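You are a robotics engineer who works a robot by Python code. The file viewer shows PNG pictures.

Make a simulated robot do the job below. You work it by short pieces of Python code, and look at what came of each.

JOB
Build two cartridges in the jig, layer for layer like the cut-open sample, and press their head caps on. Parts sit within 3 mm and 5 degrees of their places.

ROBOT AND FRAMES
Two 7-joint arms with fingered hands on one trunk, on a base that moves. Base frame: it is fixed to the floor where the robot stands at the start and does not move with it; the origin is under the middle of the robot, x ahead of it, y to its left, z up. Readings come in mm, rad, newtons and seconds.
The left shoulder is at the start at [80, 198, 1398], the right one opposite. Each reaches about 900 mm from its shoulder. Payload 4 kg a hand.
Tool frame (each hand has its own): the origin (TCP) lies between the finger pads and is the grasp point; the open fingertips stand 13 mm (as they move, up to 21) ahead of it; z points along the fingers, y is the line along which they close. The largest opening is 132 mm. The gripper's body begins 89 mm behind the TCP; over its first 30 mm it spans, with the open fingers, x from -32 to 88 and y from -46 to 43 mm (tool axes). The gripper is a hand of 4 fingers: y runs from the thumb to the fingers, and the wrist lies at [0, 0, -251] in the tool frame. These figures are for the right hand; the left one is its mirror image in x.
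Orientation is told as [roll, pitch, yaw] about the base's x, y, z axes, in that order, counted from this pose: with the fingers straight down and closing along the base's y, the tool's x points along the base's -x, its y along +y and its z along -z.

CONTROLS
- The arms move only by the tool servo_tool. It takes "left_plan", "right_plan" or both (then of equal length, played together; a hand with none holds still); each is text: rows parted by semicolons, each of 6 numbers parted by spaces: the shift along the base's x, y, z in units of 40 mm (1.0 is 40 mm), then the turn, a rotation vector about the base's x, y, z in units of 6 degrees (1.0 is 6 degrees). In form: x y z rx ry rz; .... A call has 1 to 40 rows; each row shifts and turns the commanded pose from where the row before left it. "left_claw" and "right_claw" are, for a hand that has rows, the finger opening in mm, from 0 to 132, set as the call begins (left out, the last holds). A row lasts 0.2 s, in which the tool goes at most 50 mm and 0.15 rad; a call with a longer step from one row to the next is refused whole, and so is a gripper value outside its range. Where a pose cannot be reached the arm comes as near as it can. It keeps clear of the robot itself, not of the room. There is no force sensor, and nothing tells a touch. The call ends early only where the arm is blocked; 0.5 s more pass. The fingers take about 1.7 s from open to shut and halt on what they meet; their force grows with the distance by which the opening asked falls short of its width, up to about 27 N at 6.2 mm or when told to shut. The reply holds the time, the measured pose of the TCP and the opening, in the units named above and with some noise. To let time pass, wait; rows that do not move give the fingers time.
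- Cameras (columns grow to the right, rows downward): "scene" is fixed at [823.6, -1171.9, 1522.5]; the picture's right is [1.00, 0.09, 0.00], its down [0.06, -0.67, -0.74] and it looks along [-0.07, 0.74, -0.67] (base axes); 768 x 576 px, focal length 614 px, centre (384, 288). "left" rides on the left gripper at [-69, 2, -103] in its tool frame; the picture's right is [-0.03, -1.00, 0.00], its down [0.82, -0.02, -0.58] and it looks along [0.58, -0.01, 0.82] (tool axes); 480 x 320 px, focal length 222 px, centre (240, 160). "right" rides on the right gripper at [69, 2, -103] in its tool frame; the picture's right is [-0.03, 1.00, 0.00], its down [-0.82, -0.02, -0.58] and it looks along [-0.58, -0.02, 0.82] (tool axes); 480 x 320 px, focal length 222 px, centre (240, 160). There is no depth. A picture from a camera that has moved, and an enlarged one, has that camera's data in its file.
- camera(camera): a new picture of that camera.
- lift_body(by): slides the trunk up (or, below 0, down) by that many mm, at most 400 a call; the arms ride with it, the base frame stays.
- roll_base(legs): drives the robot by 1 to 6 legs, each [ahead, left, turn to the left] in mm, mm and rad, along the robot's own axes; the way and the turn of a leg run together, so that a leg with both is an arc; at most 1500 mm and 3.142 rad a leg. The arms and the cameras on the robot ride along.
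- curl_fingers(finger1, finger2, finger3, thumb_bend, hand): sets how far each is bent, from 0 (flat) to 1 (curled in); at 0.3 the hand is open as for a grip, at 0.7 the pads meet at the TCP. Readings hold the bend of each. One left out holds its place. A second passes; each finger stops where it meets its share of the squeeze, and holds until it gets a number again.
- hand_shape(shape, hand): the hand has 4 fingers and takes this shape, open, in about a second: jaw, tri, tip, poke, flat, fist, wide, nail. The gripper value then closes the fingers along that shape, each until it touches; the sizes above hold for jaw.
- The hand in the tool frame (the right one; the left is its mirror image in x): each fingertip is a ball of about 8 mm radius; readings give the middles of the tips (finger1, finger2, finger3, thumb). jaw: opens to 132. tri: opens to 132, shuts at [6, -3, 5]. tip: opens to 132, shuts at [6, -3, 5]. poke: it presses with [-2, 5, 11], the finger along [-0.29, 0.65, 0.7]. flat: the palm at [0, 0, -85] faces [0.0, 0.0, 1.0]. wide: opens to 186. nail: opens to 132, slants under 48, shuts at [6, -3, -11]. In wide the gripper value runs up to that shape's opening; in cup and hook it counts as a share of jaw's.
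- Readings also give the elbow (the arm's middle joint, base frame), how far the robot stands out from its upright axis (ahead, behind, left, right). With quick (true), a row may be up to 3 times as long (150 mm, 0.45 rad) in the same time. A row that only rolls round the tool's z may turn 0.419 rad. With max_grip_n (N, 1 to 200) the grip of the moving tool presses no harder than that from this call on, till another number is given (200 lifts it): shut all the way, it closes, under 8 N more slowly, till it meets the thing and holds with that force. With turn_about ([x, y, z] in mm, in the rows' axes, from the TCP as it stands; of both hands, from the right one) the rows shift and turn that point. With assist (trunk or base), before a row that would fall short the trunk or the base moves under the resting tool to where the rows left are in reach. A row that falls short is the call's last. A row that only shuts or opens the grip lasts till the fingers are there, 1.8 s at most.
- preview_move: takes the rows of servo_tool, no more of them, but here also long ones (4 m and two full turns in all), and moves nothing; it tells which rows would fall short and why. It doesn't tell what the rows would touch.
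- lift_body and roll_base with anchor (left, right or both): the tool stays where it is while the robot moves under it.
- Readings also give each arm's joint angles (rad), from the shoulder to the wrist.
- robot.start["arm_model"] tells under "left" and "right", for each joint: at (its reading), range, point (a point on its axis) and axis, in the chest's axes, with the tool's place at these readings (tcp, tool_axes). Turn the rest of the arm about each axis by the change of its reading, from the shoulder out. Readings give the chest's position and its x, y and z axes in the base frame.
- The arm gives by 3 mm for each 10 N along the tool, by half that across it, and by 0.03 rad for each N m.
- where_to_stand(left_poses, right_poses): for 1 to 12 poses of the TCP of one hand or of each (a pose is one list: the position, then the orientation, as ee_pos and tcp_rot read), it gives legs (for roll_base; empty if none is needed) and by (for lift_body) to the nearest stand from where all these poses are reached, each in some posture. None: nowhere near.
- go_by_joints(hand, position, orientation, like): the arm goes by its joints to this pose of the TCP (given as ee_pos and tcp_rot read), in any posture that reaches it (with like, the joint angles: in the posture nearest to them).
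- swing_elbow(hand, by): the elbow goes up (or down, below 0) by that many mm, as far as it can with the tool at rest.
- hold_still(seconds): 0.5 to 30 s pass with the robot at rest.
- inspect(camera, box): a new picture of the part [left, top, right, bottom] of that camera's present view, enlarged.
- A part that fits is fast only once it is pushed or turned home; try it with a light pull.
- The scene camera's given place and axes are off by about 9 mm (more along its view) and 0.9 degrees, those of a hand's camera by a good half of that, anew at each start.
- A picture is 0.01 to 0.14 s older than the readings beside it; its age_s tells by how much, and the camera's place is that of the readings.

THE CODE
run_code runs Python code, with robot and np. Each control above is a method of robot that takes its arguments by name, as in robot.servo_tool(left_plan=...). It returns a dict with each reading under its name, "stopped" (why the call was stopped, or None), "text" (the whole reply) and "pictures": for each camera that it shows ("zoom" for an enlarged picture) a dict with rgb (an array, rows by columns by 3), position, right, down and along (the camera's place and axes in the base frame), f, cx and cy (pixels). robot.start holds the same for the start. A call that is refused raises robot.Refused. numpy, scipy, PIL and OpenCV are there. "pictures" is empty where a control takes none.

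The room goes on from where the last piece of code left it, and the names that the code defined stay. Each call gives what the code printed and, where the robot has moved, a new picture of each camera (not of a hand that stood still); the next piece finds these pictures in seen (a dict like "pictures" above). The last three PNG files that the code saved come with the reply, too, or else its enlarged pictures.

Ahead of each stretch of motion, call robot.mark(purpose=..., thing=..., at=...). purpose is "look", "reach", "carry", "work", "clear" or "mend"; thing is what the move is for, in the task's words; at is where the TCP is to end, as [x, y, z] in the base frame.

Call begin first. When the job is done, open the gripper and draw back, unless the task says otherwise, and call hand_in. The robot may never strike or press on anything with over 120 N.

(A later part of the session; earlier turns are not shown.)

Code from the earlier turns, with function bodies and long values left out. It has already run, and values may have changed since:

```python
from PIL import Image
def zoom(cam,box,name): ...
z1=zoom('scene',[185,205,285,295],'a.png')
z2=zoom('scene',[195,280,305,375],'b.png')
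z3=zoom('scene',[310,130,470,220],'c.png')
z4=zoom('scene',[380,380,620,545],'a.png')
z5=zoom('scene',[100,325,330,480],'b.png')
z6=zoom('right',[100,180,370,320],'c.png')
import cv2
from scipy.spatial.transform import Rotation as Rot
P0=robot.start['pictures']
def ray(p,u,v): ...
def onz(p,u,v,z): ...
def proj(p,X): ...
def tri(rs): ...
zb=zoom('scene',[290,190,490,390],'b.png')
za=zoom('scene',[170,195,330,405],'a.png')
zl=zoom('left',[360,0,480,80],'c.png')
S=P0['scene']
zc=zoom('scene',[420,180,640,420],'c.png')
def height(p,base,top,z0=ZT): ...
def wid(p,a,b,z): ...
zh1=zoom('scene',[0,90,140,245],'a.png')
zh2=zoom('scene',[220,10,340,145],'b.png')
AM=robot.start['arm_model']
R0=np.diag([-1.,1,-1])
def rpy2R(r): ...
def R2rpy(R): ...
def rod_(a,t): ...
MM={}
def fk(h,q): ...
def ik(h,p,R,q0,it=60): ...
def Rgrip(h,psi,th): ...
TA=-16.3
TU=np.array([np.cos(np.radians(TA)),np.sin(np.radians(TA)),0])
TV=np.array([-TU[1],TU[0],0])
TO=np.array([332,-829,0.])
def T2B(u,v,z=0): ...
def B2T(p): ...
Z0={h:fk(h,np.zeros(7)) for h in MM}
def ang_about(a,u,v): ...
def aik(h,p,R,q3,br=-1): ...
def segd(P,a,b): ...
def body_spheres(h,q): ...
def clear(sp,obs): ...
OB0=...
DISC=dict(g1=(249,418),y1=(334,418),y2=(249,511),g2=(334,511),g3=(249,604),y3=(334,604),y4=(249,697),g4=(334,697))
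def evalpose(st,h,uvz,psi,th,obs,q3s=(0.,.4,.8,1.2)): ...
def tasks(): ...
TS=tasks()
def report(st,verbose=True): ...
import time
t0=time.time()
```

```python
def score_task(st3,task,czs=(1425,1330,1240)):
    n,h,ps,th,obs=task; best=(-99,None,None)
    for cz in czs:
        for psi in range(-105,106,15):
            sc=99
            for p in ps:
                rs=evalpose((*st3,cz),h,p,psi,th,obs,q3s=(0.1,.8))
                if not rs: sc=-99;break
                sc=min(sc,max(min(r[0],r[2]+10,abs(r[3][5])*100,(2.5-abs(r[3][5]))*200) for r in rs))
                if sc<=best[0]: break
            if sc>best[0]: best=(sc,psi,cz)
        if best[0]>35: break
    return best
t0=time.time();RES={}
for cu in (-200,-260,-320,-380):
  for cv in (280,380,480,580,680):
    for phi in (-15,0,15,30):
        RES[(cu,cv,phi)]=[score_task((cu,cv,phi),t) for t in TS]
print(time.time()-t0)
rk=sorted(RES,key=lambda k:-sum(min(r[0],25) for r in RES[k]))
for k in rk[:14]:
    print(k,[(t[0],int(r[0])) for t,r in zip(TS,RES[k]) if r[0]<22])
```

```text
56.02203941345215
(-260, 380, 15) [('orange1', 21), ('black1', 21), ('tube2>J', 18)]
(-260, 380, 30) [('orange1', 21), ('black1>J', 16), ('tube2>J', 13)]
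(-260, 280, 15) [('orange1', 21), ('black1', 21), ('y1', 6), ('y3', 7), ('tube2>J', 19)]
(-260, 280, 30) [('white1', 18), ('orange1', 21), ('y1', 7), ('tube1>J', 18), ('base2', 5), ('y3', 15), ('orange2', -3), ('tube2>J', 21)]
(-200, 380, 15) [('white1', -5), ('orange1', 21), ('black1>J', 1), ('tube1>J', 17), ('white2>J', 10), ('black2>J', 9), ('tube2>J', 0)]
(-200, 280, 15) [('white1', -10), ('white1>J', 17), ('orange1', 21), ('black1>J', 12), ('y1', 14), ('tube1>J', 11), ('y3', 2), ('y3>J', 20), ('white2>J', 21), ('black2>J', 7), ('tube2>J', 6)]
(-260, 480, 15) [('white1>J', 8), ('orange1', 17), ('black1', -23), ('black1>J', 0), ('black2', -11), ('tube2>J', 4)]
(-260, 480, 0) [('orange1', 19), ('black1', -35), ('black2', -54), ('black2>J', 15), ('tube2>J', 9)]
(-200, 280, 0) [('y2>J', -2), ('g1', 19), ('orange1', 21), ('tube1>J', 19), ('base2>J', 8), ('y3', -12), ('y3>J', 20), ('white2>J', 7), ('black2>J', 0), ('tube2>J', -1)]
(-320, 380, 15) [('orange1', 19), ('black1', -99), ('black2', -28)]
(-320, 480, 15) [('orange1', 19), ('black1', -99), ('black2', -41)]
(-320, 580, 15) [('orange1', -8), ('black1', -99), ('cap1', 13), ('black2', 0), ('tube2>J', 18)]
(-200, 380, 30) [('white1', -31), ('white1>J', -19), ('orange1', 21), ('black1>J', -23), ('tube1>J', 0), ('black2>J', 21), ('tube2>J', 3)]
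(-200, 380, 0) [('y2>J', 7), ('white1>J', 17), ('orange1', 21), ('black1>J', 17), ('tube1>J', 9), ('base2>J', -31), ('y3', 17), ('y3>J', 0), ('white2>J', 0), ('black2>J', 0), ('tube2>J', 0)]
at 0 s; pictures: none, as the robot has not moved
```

```python
def report2(st3,czs=(1425,1330,1250)):
    for n,h,ps,th,obs in TS:
        line=n+' '+h[0]
        for cz in czs:
            good=[]
            for psi in range(-105,106,15):
                rs=[evalpose((*st3,cz),h,p,psi,th,obs) for p in ps]
                if all(rs):
                    c=min(min(r[0] for r in x) for x in rs); ds=min(max(r[2] for r in x) for x in rs); b=min(min(abs(r[3][5]) for r in x) for x in rs)
                    if c>8 and ds>0: good.append('%d:%d/%d/%.1f'%(psi,c,ds,b))
            line+='\n    %d  '%cz+' '.join(good)
        print(line)
report2((-265,390,16))
print(T2B(-265,390))
```

```text
base1 r
    1425  15:60/17/0.9 30:75/37/1.4 45:96/99/1.8 60:100/148/2.1 75:107/200/2.5
    1330  15:60/8/0.9 30:75/27/1.4 45:82/60/1.8 60:76/105/2.2 75:91/162/2.6
    1250  15:60/8/0.9 30:61/28/1.4 45:47/62/1.8 60:30/106/2.2 75:42/153/2.6
base1>J r
    1425  -30:114/16/2.6 -15:105/29/2.3 0:98/64/2.0 15:94/78/1.6 30:84/80/1.1 45:63/87/0.3 60:37/43/0.8
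    1330  -30:115/20/2.7 -15:105/34/2.3 0:98/11/2.0 15:94/4/1.6 30:84/9/1.1 45:63/23/0.2 60:37/41/0.8
    1250  -30:115/18/2.7 -15:105/12/2.3 45:63/6/0.2 60:38/25/0.8
y2 l
    1425  -75:61/155/1.6 -60:51/117/1.3 -45:32/66/1.0 -30:11/57/0.6
    1330  -90:61/178/2.0 -75:61/121/1.8 -60:51/81/1.4 -45:32/61/1.1 -30:11/59/0.7
    1250  -105:62/215/2.4 -90:61/160/2.2 -75:61/115/1.9 -60:51/82/1.6 -45:32/62/1.3 -30:11/58/1.0
y2>J l
    1425  -105:102/77/2.2 -90:93/76/2.0 -75:100/61/1.6 -60:117/57/1.4 -45:107/47/1.0 -30:99/34/0.5 -15:94/15/0.1 0:93/0/0.7 30:84/19/1.5 45:64/28/1.7 60:37/12/2.0
    1330  -90:93/54/2.2 -75:100/60/1.9 -60:117/56/1.6 -45:107/35/1.2 -30:100/23/0.8 -15:94/12/0.5 45:64/14/2.0
    1250  -75:100/61/2.1 -60:118/57/1.7 -45:108/50/1.3 -30:100/20/1.0 -15:95/11/0.8
white1 r
    1425  -75:39/82/2.1 -60:64/102/2.0 -45:82/117/1.9 -30:90/132/1.9 30:105/14/2.0 45:115/23/2.1 60:127/42/2.3 75:119/83/2.3 90:108/95/2.7 105:99/127/2.8
    1330  -75:39/64/2.5 -60:64/59/2.4 -45:82/52/2.2 -30:90/40/2.1 30:105/7/2.4
    1250  -75:39/16/2.8 -60:64/16/2.6 -45:83/2/2.5
white1>J r
    1425  -15:95/26/1.8 0:93/14/1.5 45:64/9/0.2 60:37/27/0.5
    1330  -15:95/13/2.1 45:65/11/0.6 60:37/19/0.8
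    1250  45:65/8/0.8 60:37/16/1.0
g1 l
    1425  -75:42/134/1.4 -60:10/81/1.1
    1330  -90:53/143/1.8 -75:42/92/1.6 -60:10/64/1.2
    1250  -105:40/185/2.2 -90:53/130/2.0 -75:42/92/1.6 -60:10/65/1.4
orange1 r
    1425  30:15/185/0.6
    1330  30:15/133/0.8 45:19/193/1.0 60:21/241/1.4
    1250  30:15/130/0.9 45:19/165/1.2 60:21/229/1.4
g2 l
    1425  -45:80/125/0.9 -30:39/92/0.6
    1330  -75:103/208/1.6 -60:99/153/1.3 -45:80/92/1.1 -30:39/68/0.7
    1250  -75:92/181/1.8 -60:86/137/1.4 -45:80/93/1.2 -30:39/69/0.9
black1 r
    1425  
    1330  
    1250  15:16/224/0.7 30:21/258/0.9
black1>J r
    1425  -15:95/23/2.1 0:94/10/1.8 45:65/9/0.6 60:37/22/0.8
    1330  -15:95/4/2.3 45:65/8/0.9 60:37/16/1.1
    1250  45:65/4/1.3 60:37/20/1.5
y1 l
    1425  
    1330  -75:44/194/1.4 -60:33/123/1.2
    1250  -90:47/220/1.8 -75:44/162/1.6 -60:33/110/1.2
tube1 r
    1425  -45:44/200/1.5 -30:15/150/1.2 60:32/192/1.2 75:68/246/1.5
    1330  -30:13/135/1.3 60:19/177/1.3 75:33/233/1.6
    1250  -60:10/230/2.1 60:17/194/1.5 75:25/235/1.8 90:39/283/2.0
tube1>J r
    1425  45:65/8/0.6 60:38/15/0.8
    1330  45:65/9/1.0 60:38/22/1.2
    1250  
cap1 r
    1425  0:44/146/0.2 15:73/145/0.5 30:100/190/0.9
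    1330  0:45/98/0.3 15:75/126/0.6 30:96/153/1.0 45:108/204/1.3
    1250  0:46/97/0.6 15:76/114/0.8 30:96/144/1.1 45:109/188/1.5 60:113/248/1.7
base2 l
    1425  
    1330  -15:68/182/0.6
    1250  -30:79/204/0.9 -15:68/158/0.5 0:36/130/0.1
base2>J l
    1425  -75:82/102/2.6 -60:71/68/2.3 -45:60/43/2.0 -30:49/15/1.6 15:30/86/0.9 30:18/83/1.5
    1330  -75:82/80/2.8 -60:71/66/2.3 -45:60/41/2.0 -30:49/11/1.6 0:35/42/0.1 15:30/23/0.9 30:18/24/1.5
    1250  -60:71/69/2.3 -45:60/43/2.0 -30:50/12/1.6 0:35/28/0.1
y3 l
    1425  -45:36/160/1.1 -30:9/106/0.8
    1330  -60:42/184/1.6 -45:34/126/1.3 -30:9/88/0.9
    1250  -75:41/230/1.9 -60:42/167/1.7 -45:34/120/1.4 -30:9/88/1.1
y3>J l
    1425  -75:47/67/2.1 -60:52/66/1.7 -45:43/49/1.5 -30:36/31/1.2 -15:33/23/0.7 0:35/29/0.1 15:30/16/0.6
    1330  -60:52/61/2.0 -45:43/45/1.7 -30:36/26/1.3 -15:33/21/0.9 0:35/26/0.4 15:30/14/0.8 30:18/3/1.2
    1250  -60:52/64/2.2 -45:43/48/1.9 -30:36/29/1.5 -15:33/21/1.1 0:35/18/0.7 15:30/13/1.0
white2 l
    1425  -30:45/218/1.7 -15:55/177/1.4 0:60/99/1.2 15:56/70/0.8 30:46/51/0.4 45:37/51/0.2 60:31/58/0.5 75:25/63/0.9
    1330  -45:36/238/2.2 -30:45/179/1.9 -15:55/130/1.6 0:61/83/1.3 15:56/56/1.0 30:46/44/0.6 45:37/45/0.4 60:31/54/0.7
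    1250  -60:30/273/2.6 -45:36/219/2.4 -30:45/168/2.0 -15:55/126/1.8 0:61/87/1.5 15:56/60/1.2 30:46/47/0.8 45:37/47/0.7 60:31/56/0.9 75:25/61/1.5
white2>J l
    1425  -75:63/69/2.0 -60:52/64/1.8 -45:43/47/1.5 -30:36/30/1.2 -15:33/26/0.7 0:35/27/0.2 15:30/13/0.7
    1330  -60:52/62/2.1 -45:43/45/1.7 -30:36/26/1.4 -15:33/20/0.9 0:35/25/0.5 15:30/15/0.8 30:18/0/1.3
    1250  -60:52/68/2.3 -45:43/51/1.9 -30:36/33/1.5 -15:33/24/1.2 0:35/22/0.8 15:30/12/1.1
g3 l
    1425  -60:38/147/1.5 -45:19/96/1.2
    1330  -90:59/236/2.1 -75:54/183/1.9 -60:38/111/1.7 -45:19/78/1.4
    1250  -90:50/200/2.4 -75:54/151/2.2 -60:38/112/1.8 -45:19/80/1.5
orange2 l
    1425  
    1330  0:65/203/0.6 15:57/167/0.4 30:20/161/0.4
    1250  -15:58/225/1.1 0:65/184/0.8 15:57/155/0.6 30:20/149/0.6
g4 l
    1425  -30:72/170/1.0 -15:47/130/0.6
    1330  -45:78/173/1.5 -30:72/121/1.2 -15:47/89/0.7
    1250  -60:69/219/1.9 -45:64/161/1.6 -30:61/120/1.2 -15:47/90/1.0
black2 r
    1425  
    1330  30:12/242/0.6
    1250  45:18/261/1.0
black2>J r
    1425  -30:36/14/2.3 -15:33/14/2.0 0:35/20/1.8 30:18/23/1.2
    1330  -15:34/13/2.3 0:35/13/2.0 30:19/15/1.3
    1250  -15:34/12/2.5 30:19/15/1.6
y4 l
    1425  -45:34/146/1.4 -30:30/97/1.1 -15:33/74/0.7 0:12/60/0.3
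    1330  -75:54/229/2.1 -60:46/179/1.8 -45:34/129/1.5 -30:29/80/1.2 -15:33/62/0.9 0:12/59/0.5
    1250  -90:65/269/2.4 -75:54/218/2.2 -60:46/164/1.9 -45:34/116/1.7 -30:29/83/1.4 -15:33/63/1.1 0:12/59/0.8
tube2 r
    1425  0:31/185/0.7 45:35/217/0.7
    1330  60:17/255/1.1
    1250  -30:43/245/1.4
tube2>J r
    1425  -15:33/13/2.0 0:35/3/1.8 30:18/15/1.2
    1330  -15:34/8/2.3 30:19/22/1.4
    1250  30:19/15/1.7
cap2 l
    1425  -60:83/206/1.9 -45:95/149/1.8 -30:89/83/1.6 -15:86/53/1.3 0:87/34/0.9 15:82/26/0.4 30:66/40/0.1 45:46/39/0.7 60:12/67/1.1
    1330  -90:55/237/2.8 -75:66/190/2.7 -60:83/147/2.3 -45:95/106/2.0 -30:89/70/1.8 -15:86/44/1.4 0:88/23/1.0 15:83/14/0.6 30:67/31/0.4 45:46/61/0.9 60:13/46/1.2
    1250  -60:83/136/2.5 -45:95/107/2.2 -30:89/73/2.0 -15:87/46/1.6 0:88/25/1.2 15:83/14/0.9 30:67/31/0.7 45:46/54/1.1
[ 187.11 -380.3     0.  ]
at 0 s; pictures: none, as the robot has not moved
```

```python
np.set_printoptions(precision=3,suppress=True)
for i in range(3):
    r=robot.camera(camera='right'); print({k:v for k,v in r.items() if k not in('pictures',)}); p=r['pictures']['right']; print(p['position'],p['along'],p['right'])
def test_pose(st,h,uvz,psi,th):
    cu,cv,phi,cz=st; Rc=Rot.from_euler('z',phi,degrees=True).as_matrix(); c=np.array([cu,cv,cz-1397.3])
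    R=Rgrip(h,psi,th); s=1 if h=='right' else -1
    p=np.array(uvz,float)-R@np.array([-18*s if th<80 else 0,0,10])
    pose=[*(Rc.T@(p-c)),*R2rpy(Rc.T@R)]
    r=robot.where_to_stand(**{h+'_poses':[[float(x) for x in pose]]})
    return r['text']
st=(-290,390,16.3,1400)
for a in [('right',(109,494,1060),45,60),('right',(109,494,1060),30,60),('right',(109,494,1060),15,60),('right',(109,494,1190),45,60),('right',(109,494,1190),45,90),('right',(109,612,1190),30,60),('right',(109,612,1190),30,90),('right',(60,163,835),45,60),('right',(60,163,835),15,60),('left',(109,612,1060),-60,60)]:
    print(a,test_pose(st,*a))
```

```text
{'stopped': None, 'text': 'taken', 'taken': ''}
[ 224.5 -400.5 1090.3] [ 0.576 -0.013 -0.817] [0.025 1.    0.001]
{'stopped': None, 'text': 'taken', 'taken': ''}
[ 224.5 -400.5 1090.3] [ 0.576 -0.013 -0.817] [0.025 1.    0.001]
{'stopped': None, 'text': 'taken', 'taken': ''}
[ 224.5 -400.5 1090.3] [ 0.576 -0.013 -0.817] [0.025 1.    0.001]
('right', (109, 494, 1060), 45, 60) legs: [[0.0, 75.0, 0.0]]
by: 0.0
('right', (109, 494, 1060), 30, 60) legs: [[0.0, 75.0, 0.0]]
by: 0.0
('right', (109, 494, 1060), 15, 60) legs: [[0.0, 75.0, 0.0]]
by: 0.0
('right', (109, 494, 1190), 45, 60) legs: []
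by: -200.0
code11:14: UserWarning: Gimbal lock detected. Setting third angle to zero since it is not possible to uniquely determine all angles.
  print(a,test_pose(st,*a))
('right', (109, 494, 1190), 45, 90) legs: [[0.0, 0.0, 0.262]]
by: 0.0
('right', (109, 612, 1190), 30, 60) legs: []
by: -100.0
('right', (109, 612, 1190), 30, 90) legs: []
by: -100.0
('right', (60, 163, 835), 45, 60) legs: []
by: 0.0
('right', (60, 163, 835), 15, 60) legs: []
by: 0.0
('left', (109, 612, 1060), -60, 60) legs: []
by: 0.0
at 0 s; pictures: scene
```

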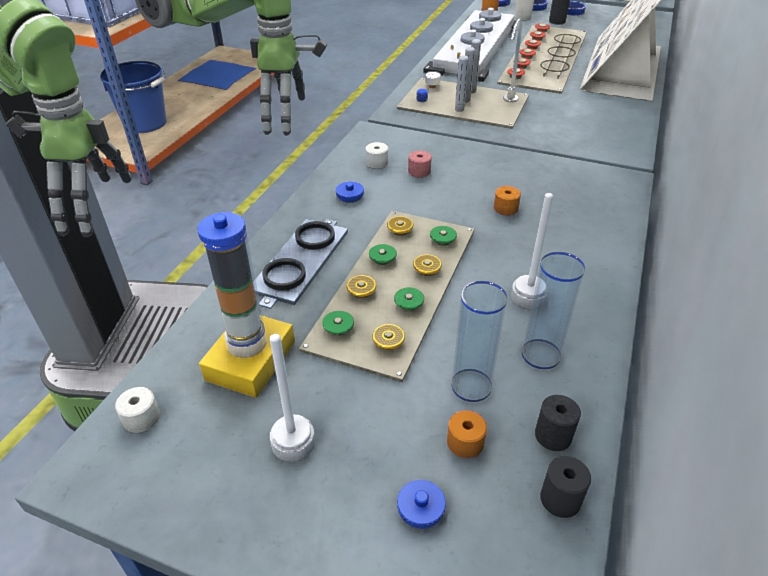

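```python
import warnings;warnings.filterwarnings('ignore')
def reach(h,p,psi,th):
    pose=[float(x) for x in [*p,*R2rpy(Rgrip(h,psi,th))]]
    r=robot.where_to_stand(**{h+'_poses':[pose]})
    return r.get('legs')==[] and r.get('by')==0
t0=time.time()
for z in (1060,):
  for psi in (0,30,60):
    print('z',z,'psi',psi,' y=-200..200 step 100')
    for x in (350,400,450,500):
        print(x,''.join('#' if reach('right',(x,y,z),psi,60) else '.' for y in (-200,-100,0,100,200)))
    print(time.time()-t0)
```

```text
z 1060 psi 0  y=-200..200 step 100
350 ##...
400 ##...
450 ##...
500 ##...
2.728905439376831
z 1060 psi 30  y=-200..200 step 100
350 .....
400 .#...
450 ##...
500 ##...
5.316067218780518
z 1060 psi 60  y=-200..200 step 100
350 ###..
400 ###..
450 ##...
500 ##...
7.745610475540161
at 0 s; pictures: scene
```

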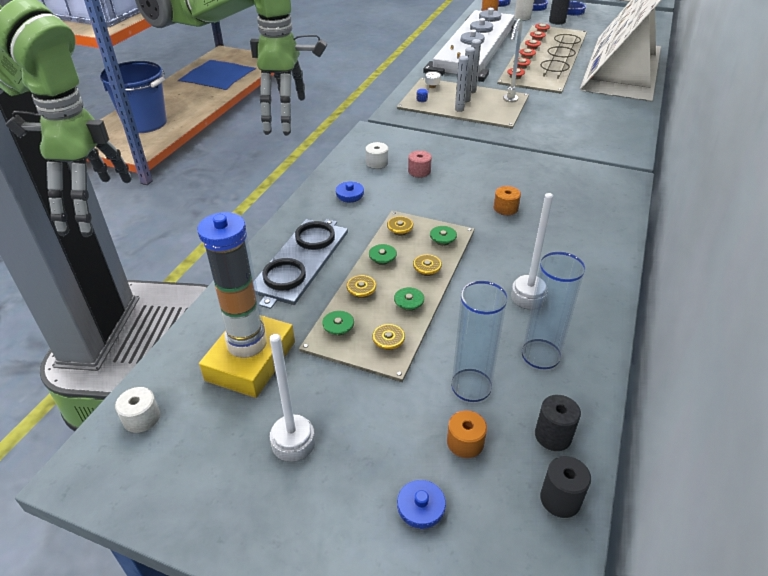

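```python
for z,th in ((860,60),(1060,60),(1190,60),(1000,90),(1190,90)):
  print('z',z,'th',th,' psi 0,-15,-30,-45,-60,-75 ; y=200..-100 step 75')
  for x in (350,400,450,500):
    print(x,'  '.join(''.join('#' if reach('left',(x,y,z),-psi,th) else '.' for y in (200,125,50,-25,-100)) for psi in (0,15,30,45,60,75)))
```

```text
z 860 th 60  psi 0,-15,-30,-45,-60,-75 ; y=200..-100 step 75
350 #####  .####  ..###  #.###  ##.##  #####
400 #####  .####  ..###  #####  #####  .####
450 ####.  .####  #####  #####  .####  ..##.
500 ####.  #####  #####  #####  ..##.  .....
z 1060 th 60  psi 0,-15,-30,-45,-60,-75 ; y=200..-100 step 75
350 #####  .####  ..###  #.###  ##.##  .####
400 #####  .####  ..###  #####  #####  #####
450 #####  .####  #####  #####  #####  #####
500 #####  #####  #####  #####  #####  #####
z 1190 th 60  psi 0,-15,-30,-45,-60,-75 ; y=200..-100 step 75
350 ...##  ...##  ....#  #...#  .#..#  ..###
400 ..###  ...##  ....#  ##.##  #####  .####
450 ..###  ..###  #####  #####  #####  #####
500 #####  #####  #####  #####  #####  #####
z 1000 th 90  psi 0,-15,-30,-45,-60,-75 ; y=200..-100 step 75
350 .####  #####  #.###  #..##  ##.##  .####
400 #####  .####  #.###  #..##  #####  .####
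450 #####  .####  #.###  #####  #####  ..###
500 ####.  #####  #####  #####  .####  .....
z 1190 th 90  psi 0,-15,-30,-45,-60,-75 ; y=200..-100 step 75
350 .###.  #.###  #.###  #..##  ##.##  .####
400 #####  .####  #.###  #..##  #####  #####
450 #####  .####  #.###  #####  #####  #####
500 #####  #####  #####  #####  #####  #####
at 0 s; pictures: scene
```

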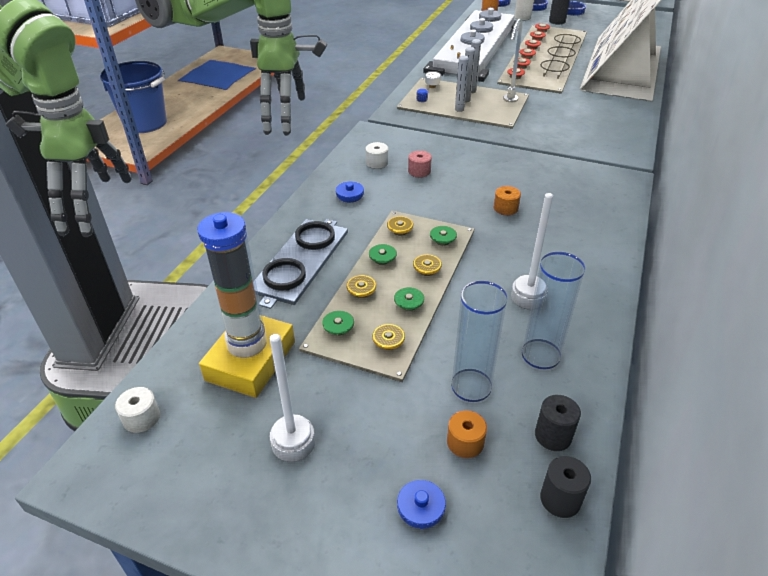

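```python
np.set_printoptions(precision=2,suppress=True)
ST=dict(robot.start)
def chest(st=None):
    st=st or ST
    return np.array(st['chest position']),Rot.from_matrix(np.array(st['chest axes']).T).as_matrix()
def spheres_T(h,q,c,Rc):
    sp=body_spheres(h,q); P=sp[:,:3]@Rc.T+c
    sp[:,0]=(P-TO)@TU;sp[:,1]=(P-TO)@TV;sp[:,2]=P[:,2]; return sp
c,Rc=chest()
READY={'right':(np.array([390,-430,1050.]),Rgrip('right',18,60)),'left':(np.array([590,75,990.]),Rgrip('left',-78,60))}
QR={}
for h,(p,R) in READY.items():
    for q3 in (0,.3,.6,.9):
        print(h,q3,aik(h,Rc.T@(p-c),Rc.T@R,q3))
    q=aik(h,Rc.T@(p-c),Rc.T@R,.6 if h=='right' else .3);QR[h]=q;q0=np.array(ST[h+'_joint angles'])
    for t in np.linspace(0,1,11):
        qq=q0+(q-q0)*t; sp=spheres_T(h,qq,c,Rc); print('  ',(Rc@fk(h,qq)[0]+c).round(0),clear(sp,OB0),(sp[:,2]-sp[:,3]).min().round())
    print('roll',[int(clear(spheres_T(h,q,c+np.array([143,-336,0])*t,Rc),OB0)[0]) for t in np.linspace(0,1,11)])
```

```text
right 0 [ 1.24 -0.01  0.    2.08  1.91 -2.26  1.26]
right 0.3 [ 1.24 -0.17  0.3   1.91  1.89 -2.23  1.22]
right 0.6 [ 1.24 -0.34  0.6   1.72  1.85 -2.19  1.14]
right 0.9 [ 1.24 -0.5   0.9   1.51  1.8  -2.13  1.04]
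   [ 291. -401.  987.] (np.float64(233.90344824720455), 'sample') 976.0
   [ 244. -510. 1004.] (np.float64(234.95687756005998), 'sample') 973.0
   [ 220. -605. 1060.] (np.float64(243.7875094499649), 'sample') 1015.0
   [ 226. -670. 1141.] (np.float64(254.3098042277736), 'sample') 1055.0
   [ 261. -695. 1225.] (np.float64(259.0983554867694), 'sample') 1050.0
   [ 316. -681. 1288.] (np.float64(255.14717986714095), 'sample') 1045.0
   [ 378. -634. 1314.] (np.float64(239.2477868547998), 'sample') 1041.0
   [ 429. -571. 1295.] (np.float64(213.6480856529678), 'sample') 1037.0
   [ 455. -506. 1235.] (np.float64(148.93012795254387), 'sample') 1033.0
   [ 443. -456. 1146.] (np.float64(103.07298041233759), 'sample') 1030.0
   [ 391. -430. 1051.] (np.float64(132.16144900791394), 'sample') 1024.0
roll [132, 103, 78, 60, 53, 57, 47, 50, 66, 91, 101]
left 0 [ 0.19  0.41  0.    1.32  1.71 -2.    0.81]
left 0.3 [ 0.19  0.27  0.3   1.12  1.7  -1.98  0.77]
left 0.6 [ 0.19  0.15  0.6   0.88  1.67 -1.93  0.69]
left 0.9 [ 0.19  0.07  0.9   0.56  1.64 -1.86  0.57]
   [524. -65. 987.] (np.float64(153.4505199575734), 'cap2') 976.0
   [620.  30. 995.] (np.float64(139.31164841175067), 'white2') 970.0
   [ 704.  105. 1039.] (np.float64(160.0452527485807), 'white2') 1006.0
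   [ 766.  149. 1104.] (np.float64(237.19649881886264), 'pink') 1067.0
   [ 805.  159. 1169.] (np.float64(290.52167883580915), 'white2') 1068.0
   [ 819.  138. 1215.] (np.float64(287.11889479279716), 'white2') 1062.0
   [ 810.   99. 1230.] (np.float64(284.68998188405544), 'white2') 1055.0
   [ 779.   58. 1208.] (np.float64(286.99785457254586), 'white2') 1049.0
   [ 730.   31. 1151.] (np.float64(259.92586258585544), 'white2') 1044.0
   [ 666.   35. 1073.] (np.float64(194.5862301450167), 'white2') 1037.0
   [591.  75. 991.] (np.float64(133.57904786497215), 'white2') 964.0
roll [133, 122, 118, 118, 125, 121, 120, 122, 131, 148, 161]
at 0 s; pictures: none, as the robot has not moved
```

```python
from scipy.optimize import minimize
HOP={}
for h in ('left','right'):
    q0=np.array(ST[h+'_joint angles']); pe=Rc.T@(READY[h][0]-c); rg=MM[h]['rg']
    def path(q): return np.array([fk(h,q0+(q-q0)*t)[0] for t in np.linspace(0,1,9)])
    def cost(q):
        P=path(q); dev=segd(P,P[0],P[-1]).max(); sink=min(P[0,2],P[-1,2])-P[:,2].min()
        L=np.linalg.norm(np.diff(P,axis=0),axis=1).sum()+np.linalg.norm(P[-1]-pe)
        return L+150*(np.linalg.norm((q-q0)[:4])+np.linalg.norm((q-QR[h])[:4]))+100*(np.linalg.norm((q-q0)[4:])+np.linalg.norm((q-QR[h])[4:]))+5*max(0,dev-160)+5*max(0,sink-10)+5*max(0,-400-P[-1,2])
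    b=[(a+.15,b_-.15) for a,b_ in rg]; b[5]=(-2.3,-.8)
    r=minimize(cost,q0+(QR[h]-q0)*.72,bounds=b,method='Powell',options=dict(maxiter=20)); q=r.x; HOP[h]=q
    print(h,q,r.fun,segd(path(q),path(q)[0],path(q)[-1]).max())
    for t in np.linspace(0,1,9):
        qq=q0+(q-q0)*t; sp=spheres_T(h,qq,c,Rc); print('  ',(Rc@fk(h,qq)[0]+c).round(0),fk(h,qq)[1][:,2],fk(h,qq)[2][3].round(),clear(sp,OB0))
```

```text
left [ 0.02 -0.02  0.22  1.19  2.14 -0.8  -0.01] 1347.6087761141678 144.75999370137671
   [524. -65. 987.] [ 0. -0. -1.] [ 270.   86. -252.] (np.float64(153.4505199575734), 'cap2')
   [593.  23. 964.] [ 0.25  0.2  -0.95] [ 261.  107. -266.] (np.float64(120.68496435726976), 'white2')
   [655.  94. 964.] [ 0.49  0.34 -0.81] [ 250.  127. -278.] (np.float64(90.21317493240318), 'white2')
   [704. 140. 979.] [ 0.7   0.37 -0.61] [ 237.  145. -289.] (np.float64(108.44667736107776), 'white2')
   [737. 159. 998.] [ 0.86  0.31 -0.4 ] [ 221.  161. -299.] (np.float64(140.1300901365064), 'white2')
   [ 750.  154. 1015.] [ 0.97  0.15 -0.21] [ 204.  175. -308.] (np.float64(155.5049401260009), 'white2')
   [ 738.  130. 1023.] [ 1.   -0.07 -0.06] [ 184.  186. -315.] (np.float64(155.0464867322813), 'white2')
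   [ 702.   95. 1019.] [ 0.94 -0.33  0.04] [ 164.  194. -321.] (np.float64(148.14818049842282), 'white2')
   [ 642.   58. 1003.] [ 0.81 -0.58  0.08] [ 142.  200. -325.] (np.float64(126.9744447248643), 'white2')
right [ 0.78 -1.    0.7   1.6   2.71 -0.8   0.66] 1403.9578296962684 160.00000001017798
   [ 291. -401.  987.] [ 0. -0. -1.] [  81. -200. -267.] (np.float64(233.90344824720455), 'sample')
   [ 255. -455.  964.] [-0.11 -0.24 -0.96] [  68. -186. -272.] (np.float64(241.12805952403698), 'sample')
   [ 248. -506.  956.] [-0.1  -0.48 -0.87] [  54. -173. -276.] (np.float64(217.9497135268071), 'white1')
   [ 267. -544.  960.] [ 0.02 -0.68 -0.73] [  39. -159. -278.] (np.float64(195.31068015532207), 'white1')
   [ 304. -560.  973.] [ 0.23 -0.79 -0.56] [  25. -144. -278.] (np.float64(176.79686196796473), 'sample')
   [ 346. -548.  995.] [ 0.46 -0.81 -0.37] [  10. -130. -276.] (np.float64(139.41845427144716), 'sample')
   [ 381. -510. 1024.] [ 0.67 -0.73 -0.15] [  -5. -115. -273.] (np.float64(125.39152538251491), 'sample')
   [ 399. -451. 1058.] [ 0.82 -0.57  0.07] [ -19. -101. -268.] (np.float64(149.8554149999404), 'sample')
   [ 395. -375. 1091.] [ 0.89 -0.35  0.29] [ -34.  -86. -261.] (np.float64(185.6022586959023), 'sample')
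at 0 s; pictures: none, as the robot has not moved
```

```python
def zoomat(cam,u,v,w=128):
    W,H=(768,576) if cam=='scene' else (480,320); hh=w*H/W
    l=int(round(np.clip(u-w/2,0,W-w)));t=int(round(np.clip(v-hh/2,0,H-hh)))
    return robot.inspect(camera=cam,box=[l,t,int(l+w),int(round(t+hh))])['pictures']['zoom']
SZ={}
for n,(u,v) in dict(white1=(137,410),base1=(292,438),base1t=(277,350),cap1=(421,502),orange1=(467,433),black1=(566,485),black2=(558,422),tube1=(472,385),tube1t=(484,297),tube2=(541,353),tube2t=(562,267),base2=(529,290),base2t=(546,205),orange2=(507,200),pink=(420,163),white2=(376,155),cap2=(349,191),jig1=(284,274),jig2=(314,235),g1=(338,322),y1=(388,336),y2=(361,286),g2=(409,298),g3=(382,253),y3=(427,264),y4=(399,225),g4=(443,235),sample=(245,340),samplet=(222,235),samplem=(235,290),tipsR=(85,200),tipsL=(280,110)).items():
    SZ[n]=zoomat('scene',u,v)
HZ0={'right':[zoomat('right',u,v,160) for u,v in [(110,150),(375,150),(280,245),(210,280),(290,285)]],'left':[zoomat('left',u,v,160) for u,v in [(100,150),(390,155),(430,40)]]}
ST0=dict(ST)
robot.mark(purpose='reach',thing='base with rod, first cartridge',at=[436,-737,987])
r=robot.roll_base(legs=[[143,-336,0.002]]);ST=r;print(r['text'])
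```

```text
t: 3.0
left_ee_pos: [671.7, -402.8, 986.8]
left_tcp_rot: [0.005, 0.004, 0.012]
left_width: 132.0
left_shape: jaw
left_bend: [0.3, 0.3, 0.3, 0.3]
left_fingertips: [[-18.1, 74.0, 4.9], [17.9, 73.8, 4.7], [17.9, -74.2, 4.9], [-18.2, -74.2, 5.4]]
left_joint angles: [-0.534, 0.585, 0.065, 1.347, 2.03, 2.656, -2.149]
left_elbow: [414.4, -254.1, 1148.1]
right_ee_pos: [442.0, -740.7, 986.3]
right_tcp_rot: [0.002, 0.002, 0.011]
right_width: 131.9
right_shape: jaw
right_bend: [0.3, 0.3, 0.3, 0.3]
right_fingertips: [[17.7, 74.3, 4.5], [-18.0, 73.9, 5.0], [-18.2, -74.1, 4.7], [17.6, -75.2, 5.4]]
right_joint angles: [0.766, -0.654, 1.119, 1.585, 1.888, 2.817, -0.449]
right_elbow: [229.6, -542.0, 1133.7]
trunk travel left (down, up): [-807.0, 33.0]
robot x, y, heading: [142.3, -343.2, 0.01]
stands out: [621.0, 275.0, 288.0, 485.0]
chest position: [147.7, -344.3, 1398.6]
chest axes: [[0.9999, 0.0102, -0.0023], [-0.0102, 0.9999, 0.0022], [0.0023, -0.0022, 1.0]]
at 3 s; pictures: scene, right, left, 733_zoom.png, 734_zoom.png, 735_zoom.png
```

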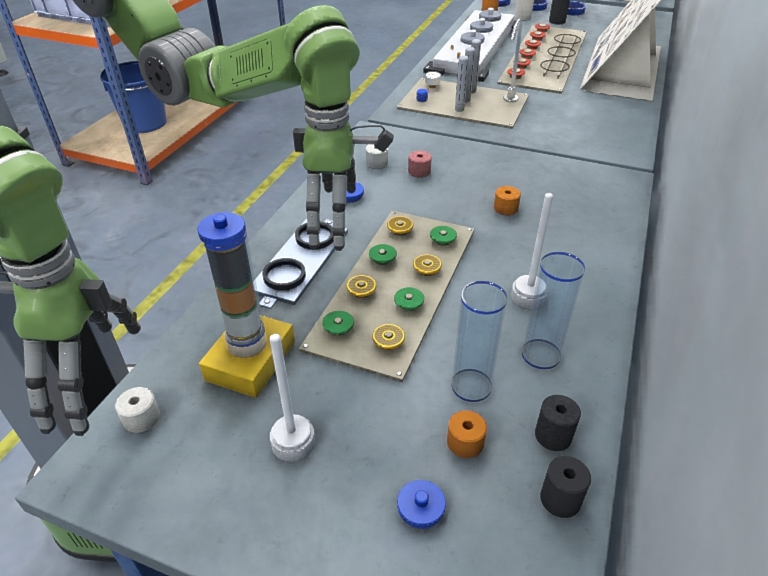

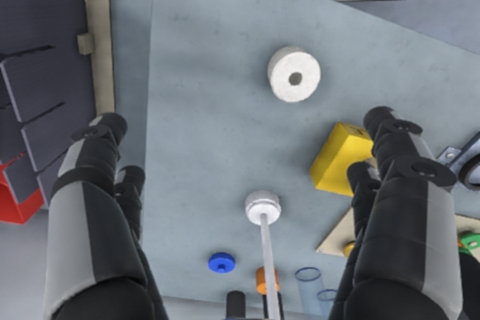

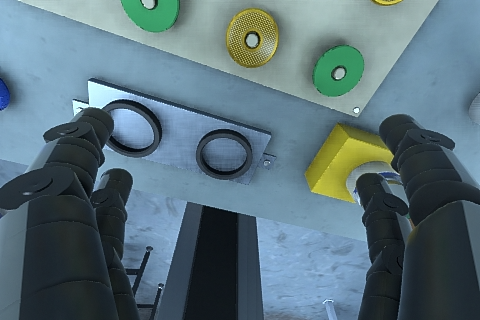

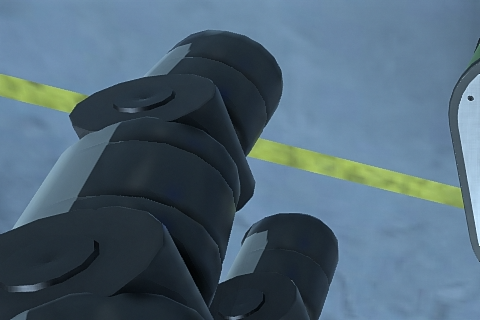

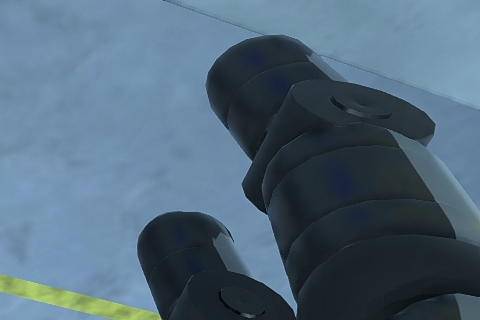

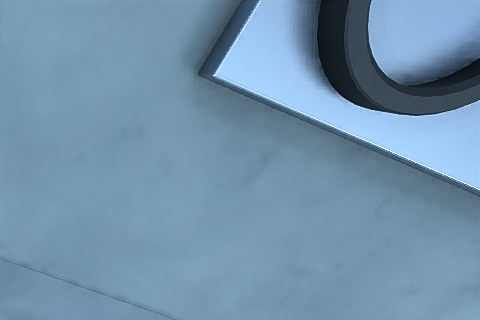

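```python
def montage(pics,name,cols=3,scale=1.0):
    ims=[cv2.resize(p['rgb'] if isinstance(p,dict) else p,None,fx=scale,fy=scale,interpolation=cv2.INTER_AREA) for p in pics]
    h=max(i.shape[0] for i in ims);w=max(i.shape[1] for i in ims);rows=(len(ims)+cols-1)//cols
    M=np.zeros((rows*h,cols*w,3),np.uint8)
    for k,i in enumerate(ims): M[k//cols*h:k//cols*h+i.shape[0],k%cols*w:k%cols*w+i.shape[1]]=i
    Image.fromarray(M).save(name)
ST1=dict(ST);P1=dict(seen)
L1={n:zoomat('left',u,v,w) for n,(u,v,w) in dict(y2=(252,40,100),g1=(340,78,120),jig1=(232,155,100),jig2=(120,122,110),g3=(150,20,100),box=(340,160,120)).items()}
R1={n:zoomat('right',u,v,w) for n,(u,v,w) in dict(white1=(294,75,100),base1=(263,207,80),cap1=(222,263,80),or1=(290,285,100),box=(340,160,120),jig=(445,200,160)).items()}
S1={'tipsR':zoomat('scene',70,390,160),'tipsL':zoomat('scene',328,215,128)}
montage(list(L1.values()),'a.png');montage(list(R1.values()),'b.png')
montage([SZ['y2'],SZ['g1'],SZ['jig1'],SZ['base1']],'c.png',2)
```

```text
at 3 s; pictures: a.png, b.png, c.png
```

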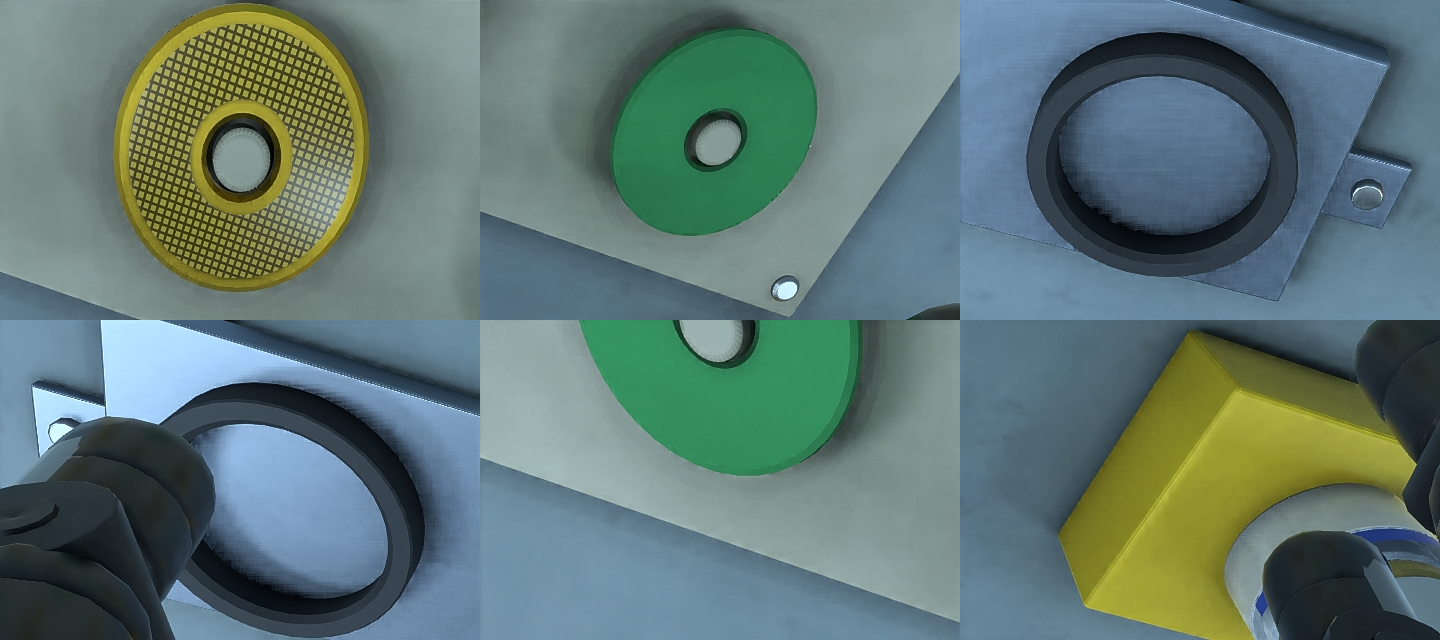

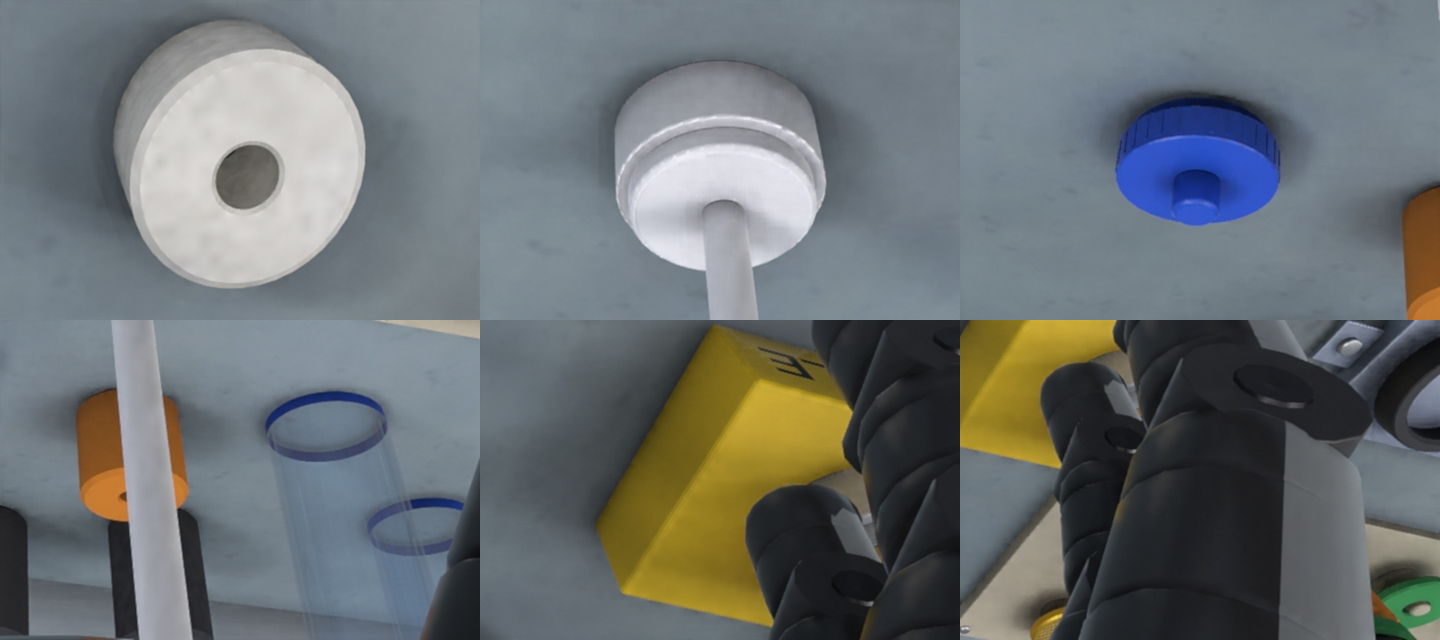

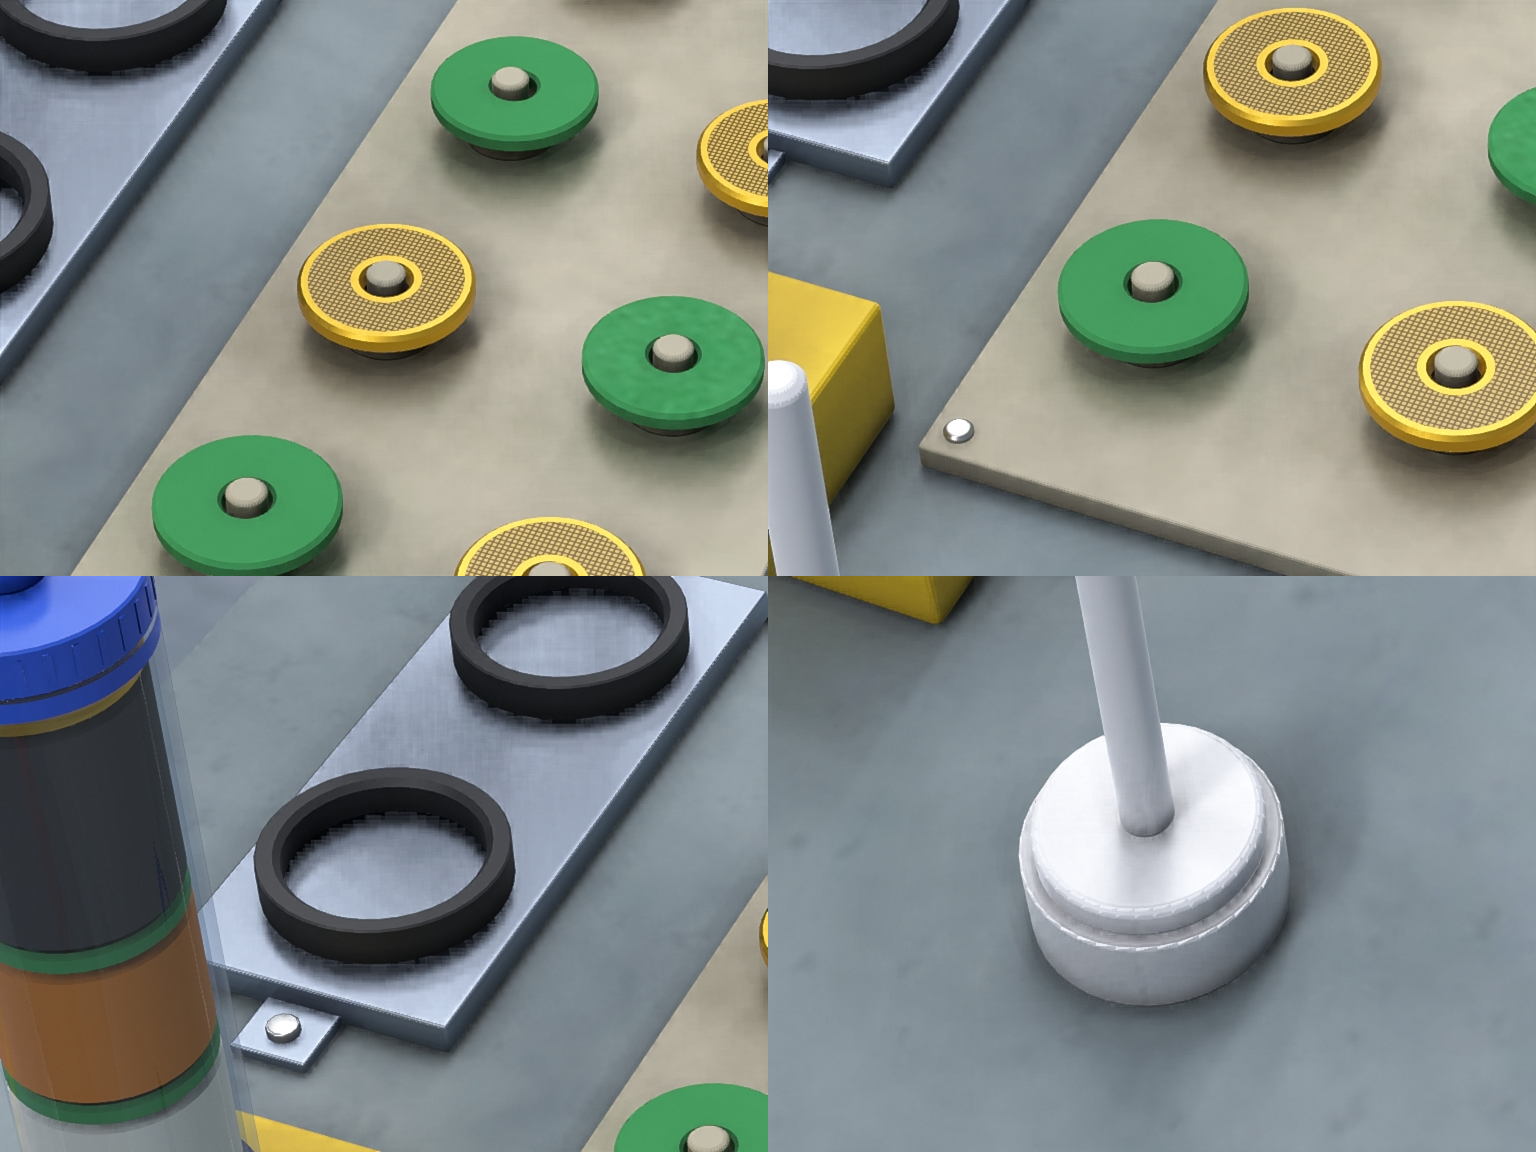

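```python
PAR={};PRI={}
def setp(k,v,s): PAR[k]=np.atleast_1d(np.array(v,float)); PRI[k]=(PAR[k].copy(),np.broadcast_to(np.array(s,float),PAR[k].shape).copy())
setp('cam_scene',np.zeros(6),[6,6,12,.012,.012,.012])
for h in('left','right'): setp('cam_'+h,np.zeros(6),[3.5,3.5,6,.007,.007,.007])
def tag(p,cam,view=None):
    p['cam']=cam;p['view']=view
    if view and 'v_'+view not in PAR: setp('v_'+view,np.zeros(6),[.35,.35,.35,.001,.001,.001])
    return p
def campose(p):
    R=np.stack([p['right'],p['down'],p['along']],1);d=PAR['cam_'+p['cam']]
    if p.get('view'): d=d+PAR['v_'+p['view']]
    return p['position']+R@d[:3],R@cv2.Rodrigues(d[3:])[0]
def cproj(p,X):
    o,R=campose(p);Y=(np.asarray(X,float)-o)@R
    return np.stack([p['cx']+p['f']*Y[...,0]/Y[...,2],p['cy']+p['f']*Y[...,1]/Y[...,2]],-1)
def cray(p,u,v):
    o,R=campose(p);d=R@np.array([(u-p['cx'])/p['f'],(v-p['cy'])/p['f'],1]);return o,d/np.linalg.norm(d)
def conz(p,u,v,z):
    o,d=cray(p,u,v);return o+d*(z-o[2])/d[2]
for p in [*SZ.values(),*S1.values(),S,za,zb,zc,z1,z2,z3,z4,z5,zh1,zh2]: tag(p,'scene')
for p in [*L1.values(),P1['left']]: tag(p,'left','L1')
for p in [*R1.values(),P1['right']]: tag(p,'right','R1')
for p in [*HZ0['right'],z6,P0['right']]: tag(p,'right','R0')
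for p in [*HZ0['left'],zl,P0['left']]: tag(p,'left','L0')
BLK={}   # name -> (params, function)
def addpt(name,p,uv,sig=1.5):
    k='p_'+name
    if k not in PAR: setp(k,conz(p,*uv,825),300)
    uv=np.array(uv,float)+.5
    BLK[('pt',name,id(p))]=([k,'cam_'+p['cam']]+(['v_'+p['view']] if p.get('view') else []),lambda:(cproj(p,PAR[k])-uv)/sig)
def solve(free=None,blocks=None,it=8,verbose=True):
    B=BLK if blocks is None else {k:BLK[k] for k in blocks}
    keys=sorted({k for ks,_ in B.values() for k in ks if free is None or k in free});off={};n=0
    for k in keys: off[k]=n;n+=len(PAR[k])
    for _ in range(it):
        H=np.zeros((n,n));g=np.zeros(n)
        for k in keys:
            m,s=PRI[k];i=np.arange(off[k],off[k]+len(m));H[i,i]+=1/s**2;g[i]+=(PAR[k]-m)/s**2
        for ks,f in B.values():
            ks=[k for k in ks if k in off]
            if not ks: continue
            r0=f();w=1/(1+(r0*getattr(f,'rs',1)/2.5)**2);J=[];idx=[]
            for k in ks:
                for j in range(len(PAR[k])):
                    e=1e-5 if PRI[k][1][j]<.1 else 1e-3
                    PAR[k][j]+=e;J.append((f()-r0)/e);PAR[k][j]-=e;idx.append(off[k]+j)
            J=np.array(J).T;H[np.ix_(idx,idx)]+=J.T@(w[:,None]*J);g[idx]+=J.T@(w*r0)
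        dx=-np.linalg.solve(H,g)
        for k in keys: PAR[k]+=dx[off[k]:off[k]+len(PAR[k])]
    C=np.sqrt(np.diag(np.linalg.inv(H)))
    return {k:C[off[k]:off[k]+len(PAR[k])] for k in keys}
montage([zh1,zh2,S1['tipsR'],S1['tipsL']],'a.png',2)
def tipsW(st,h): return np.array(st[h+'_ee_pos'])+np.array(st[h+'_fingertips'])@rpy2R(st[h+'_tcp_rot']).T
for p,st,h in [(zh1,ST0,'right'),(zh2,ST0,'left'),(S1['tipsR'],ST1,'right'),(S1['tipsL'],ST1,'left')]:
    print(cproj(p,tipsW(st,h)).round(0).tolist())
montage([HZ0['right'][2],HZ0['right'][3],HZ0['right'][4],HZ0['right'][0],HZ0['right'][1],HZ0['left'][2]],'b.png')
for h in('right','left'):
    for p in HZ0[h][:2]: print(h,cproj(p,tipsW(ST0,h)).round(0).tolist())
```

```text
[[389.0, 292.0], [465.0, 298.0], [315.0, 492.0], [229.0, 490.0]]
[[480.0, 337.0], [405.0, 333.0], [333.0, 478.0], [415.0, 483.0]]
[[490.0, -57.0], [624.0, -46.0], [364.0, 428.0], [207.0, 422.0]]
[[519.0, 90.0], [386.0, 83.0], [295.0, 418.0], [444.0, 428.0]]
right [[1055.0, 60.0], [992.0, 219.0], [282.0, 234.0], [212.0, 77.0]]
right [[263.0, 60.0], [200.0, 219.0], [-511.0, 234.0], [-580.0, 77.0]]
left [[239.0, 63.0], [299.0, 224.0], [1007.0, 239.0], [1072.0, 82.0]]
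left [[-628.0, 48.0], [-569.0, 209.0], [140.0, 224.0], [205.0, 67.0]]
at 3 s; pictures: a.png, b.png
```

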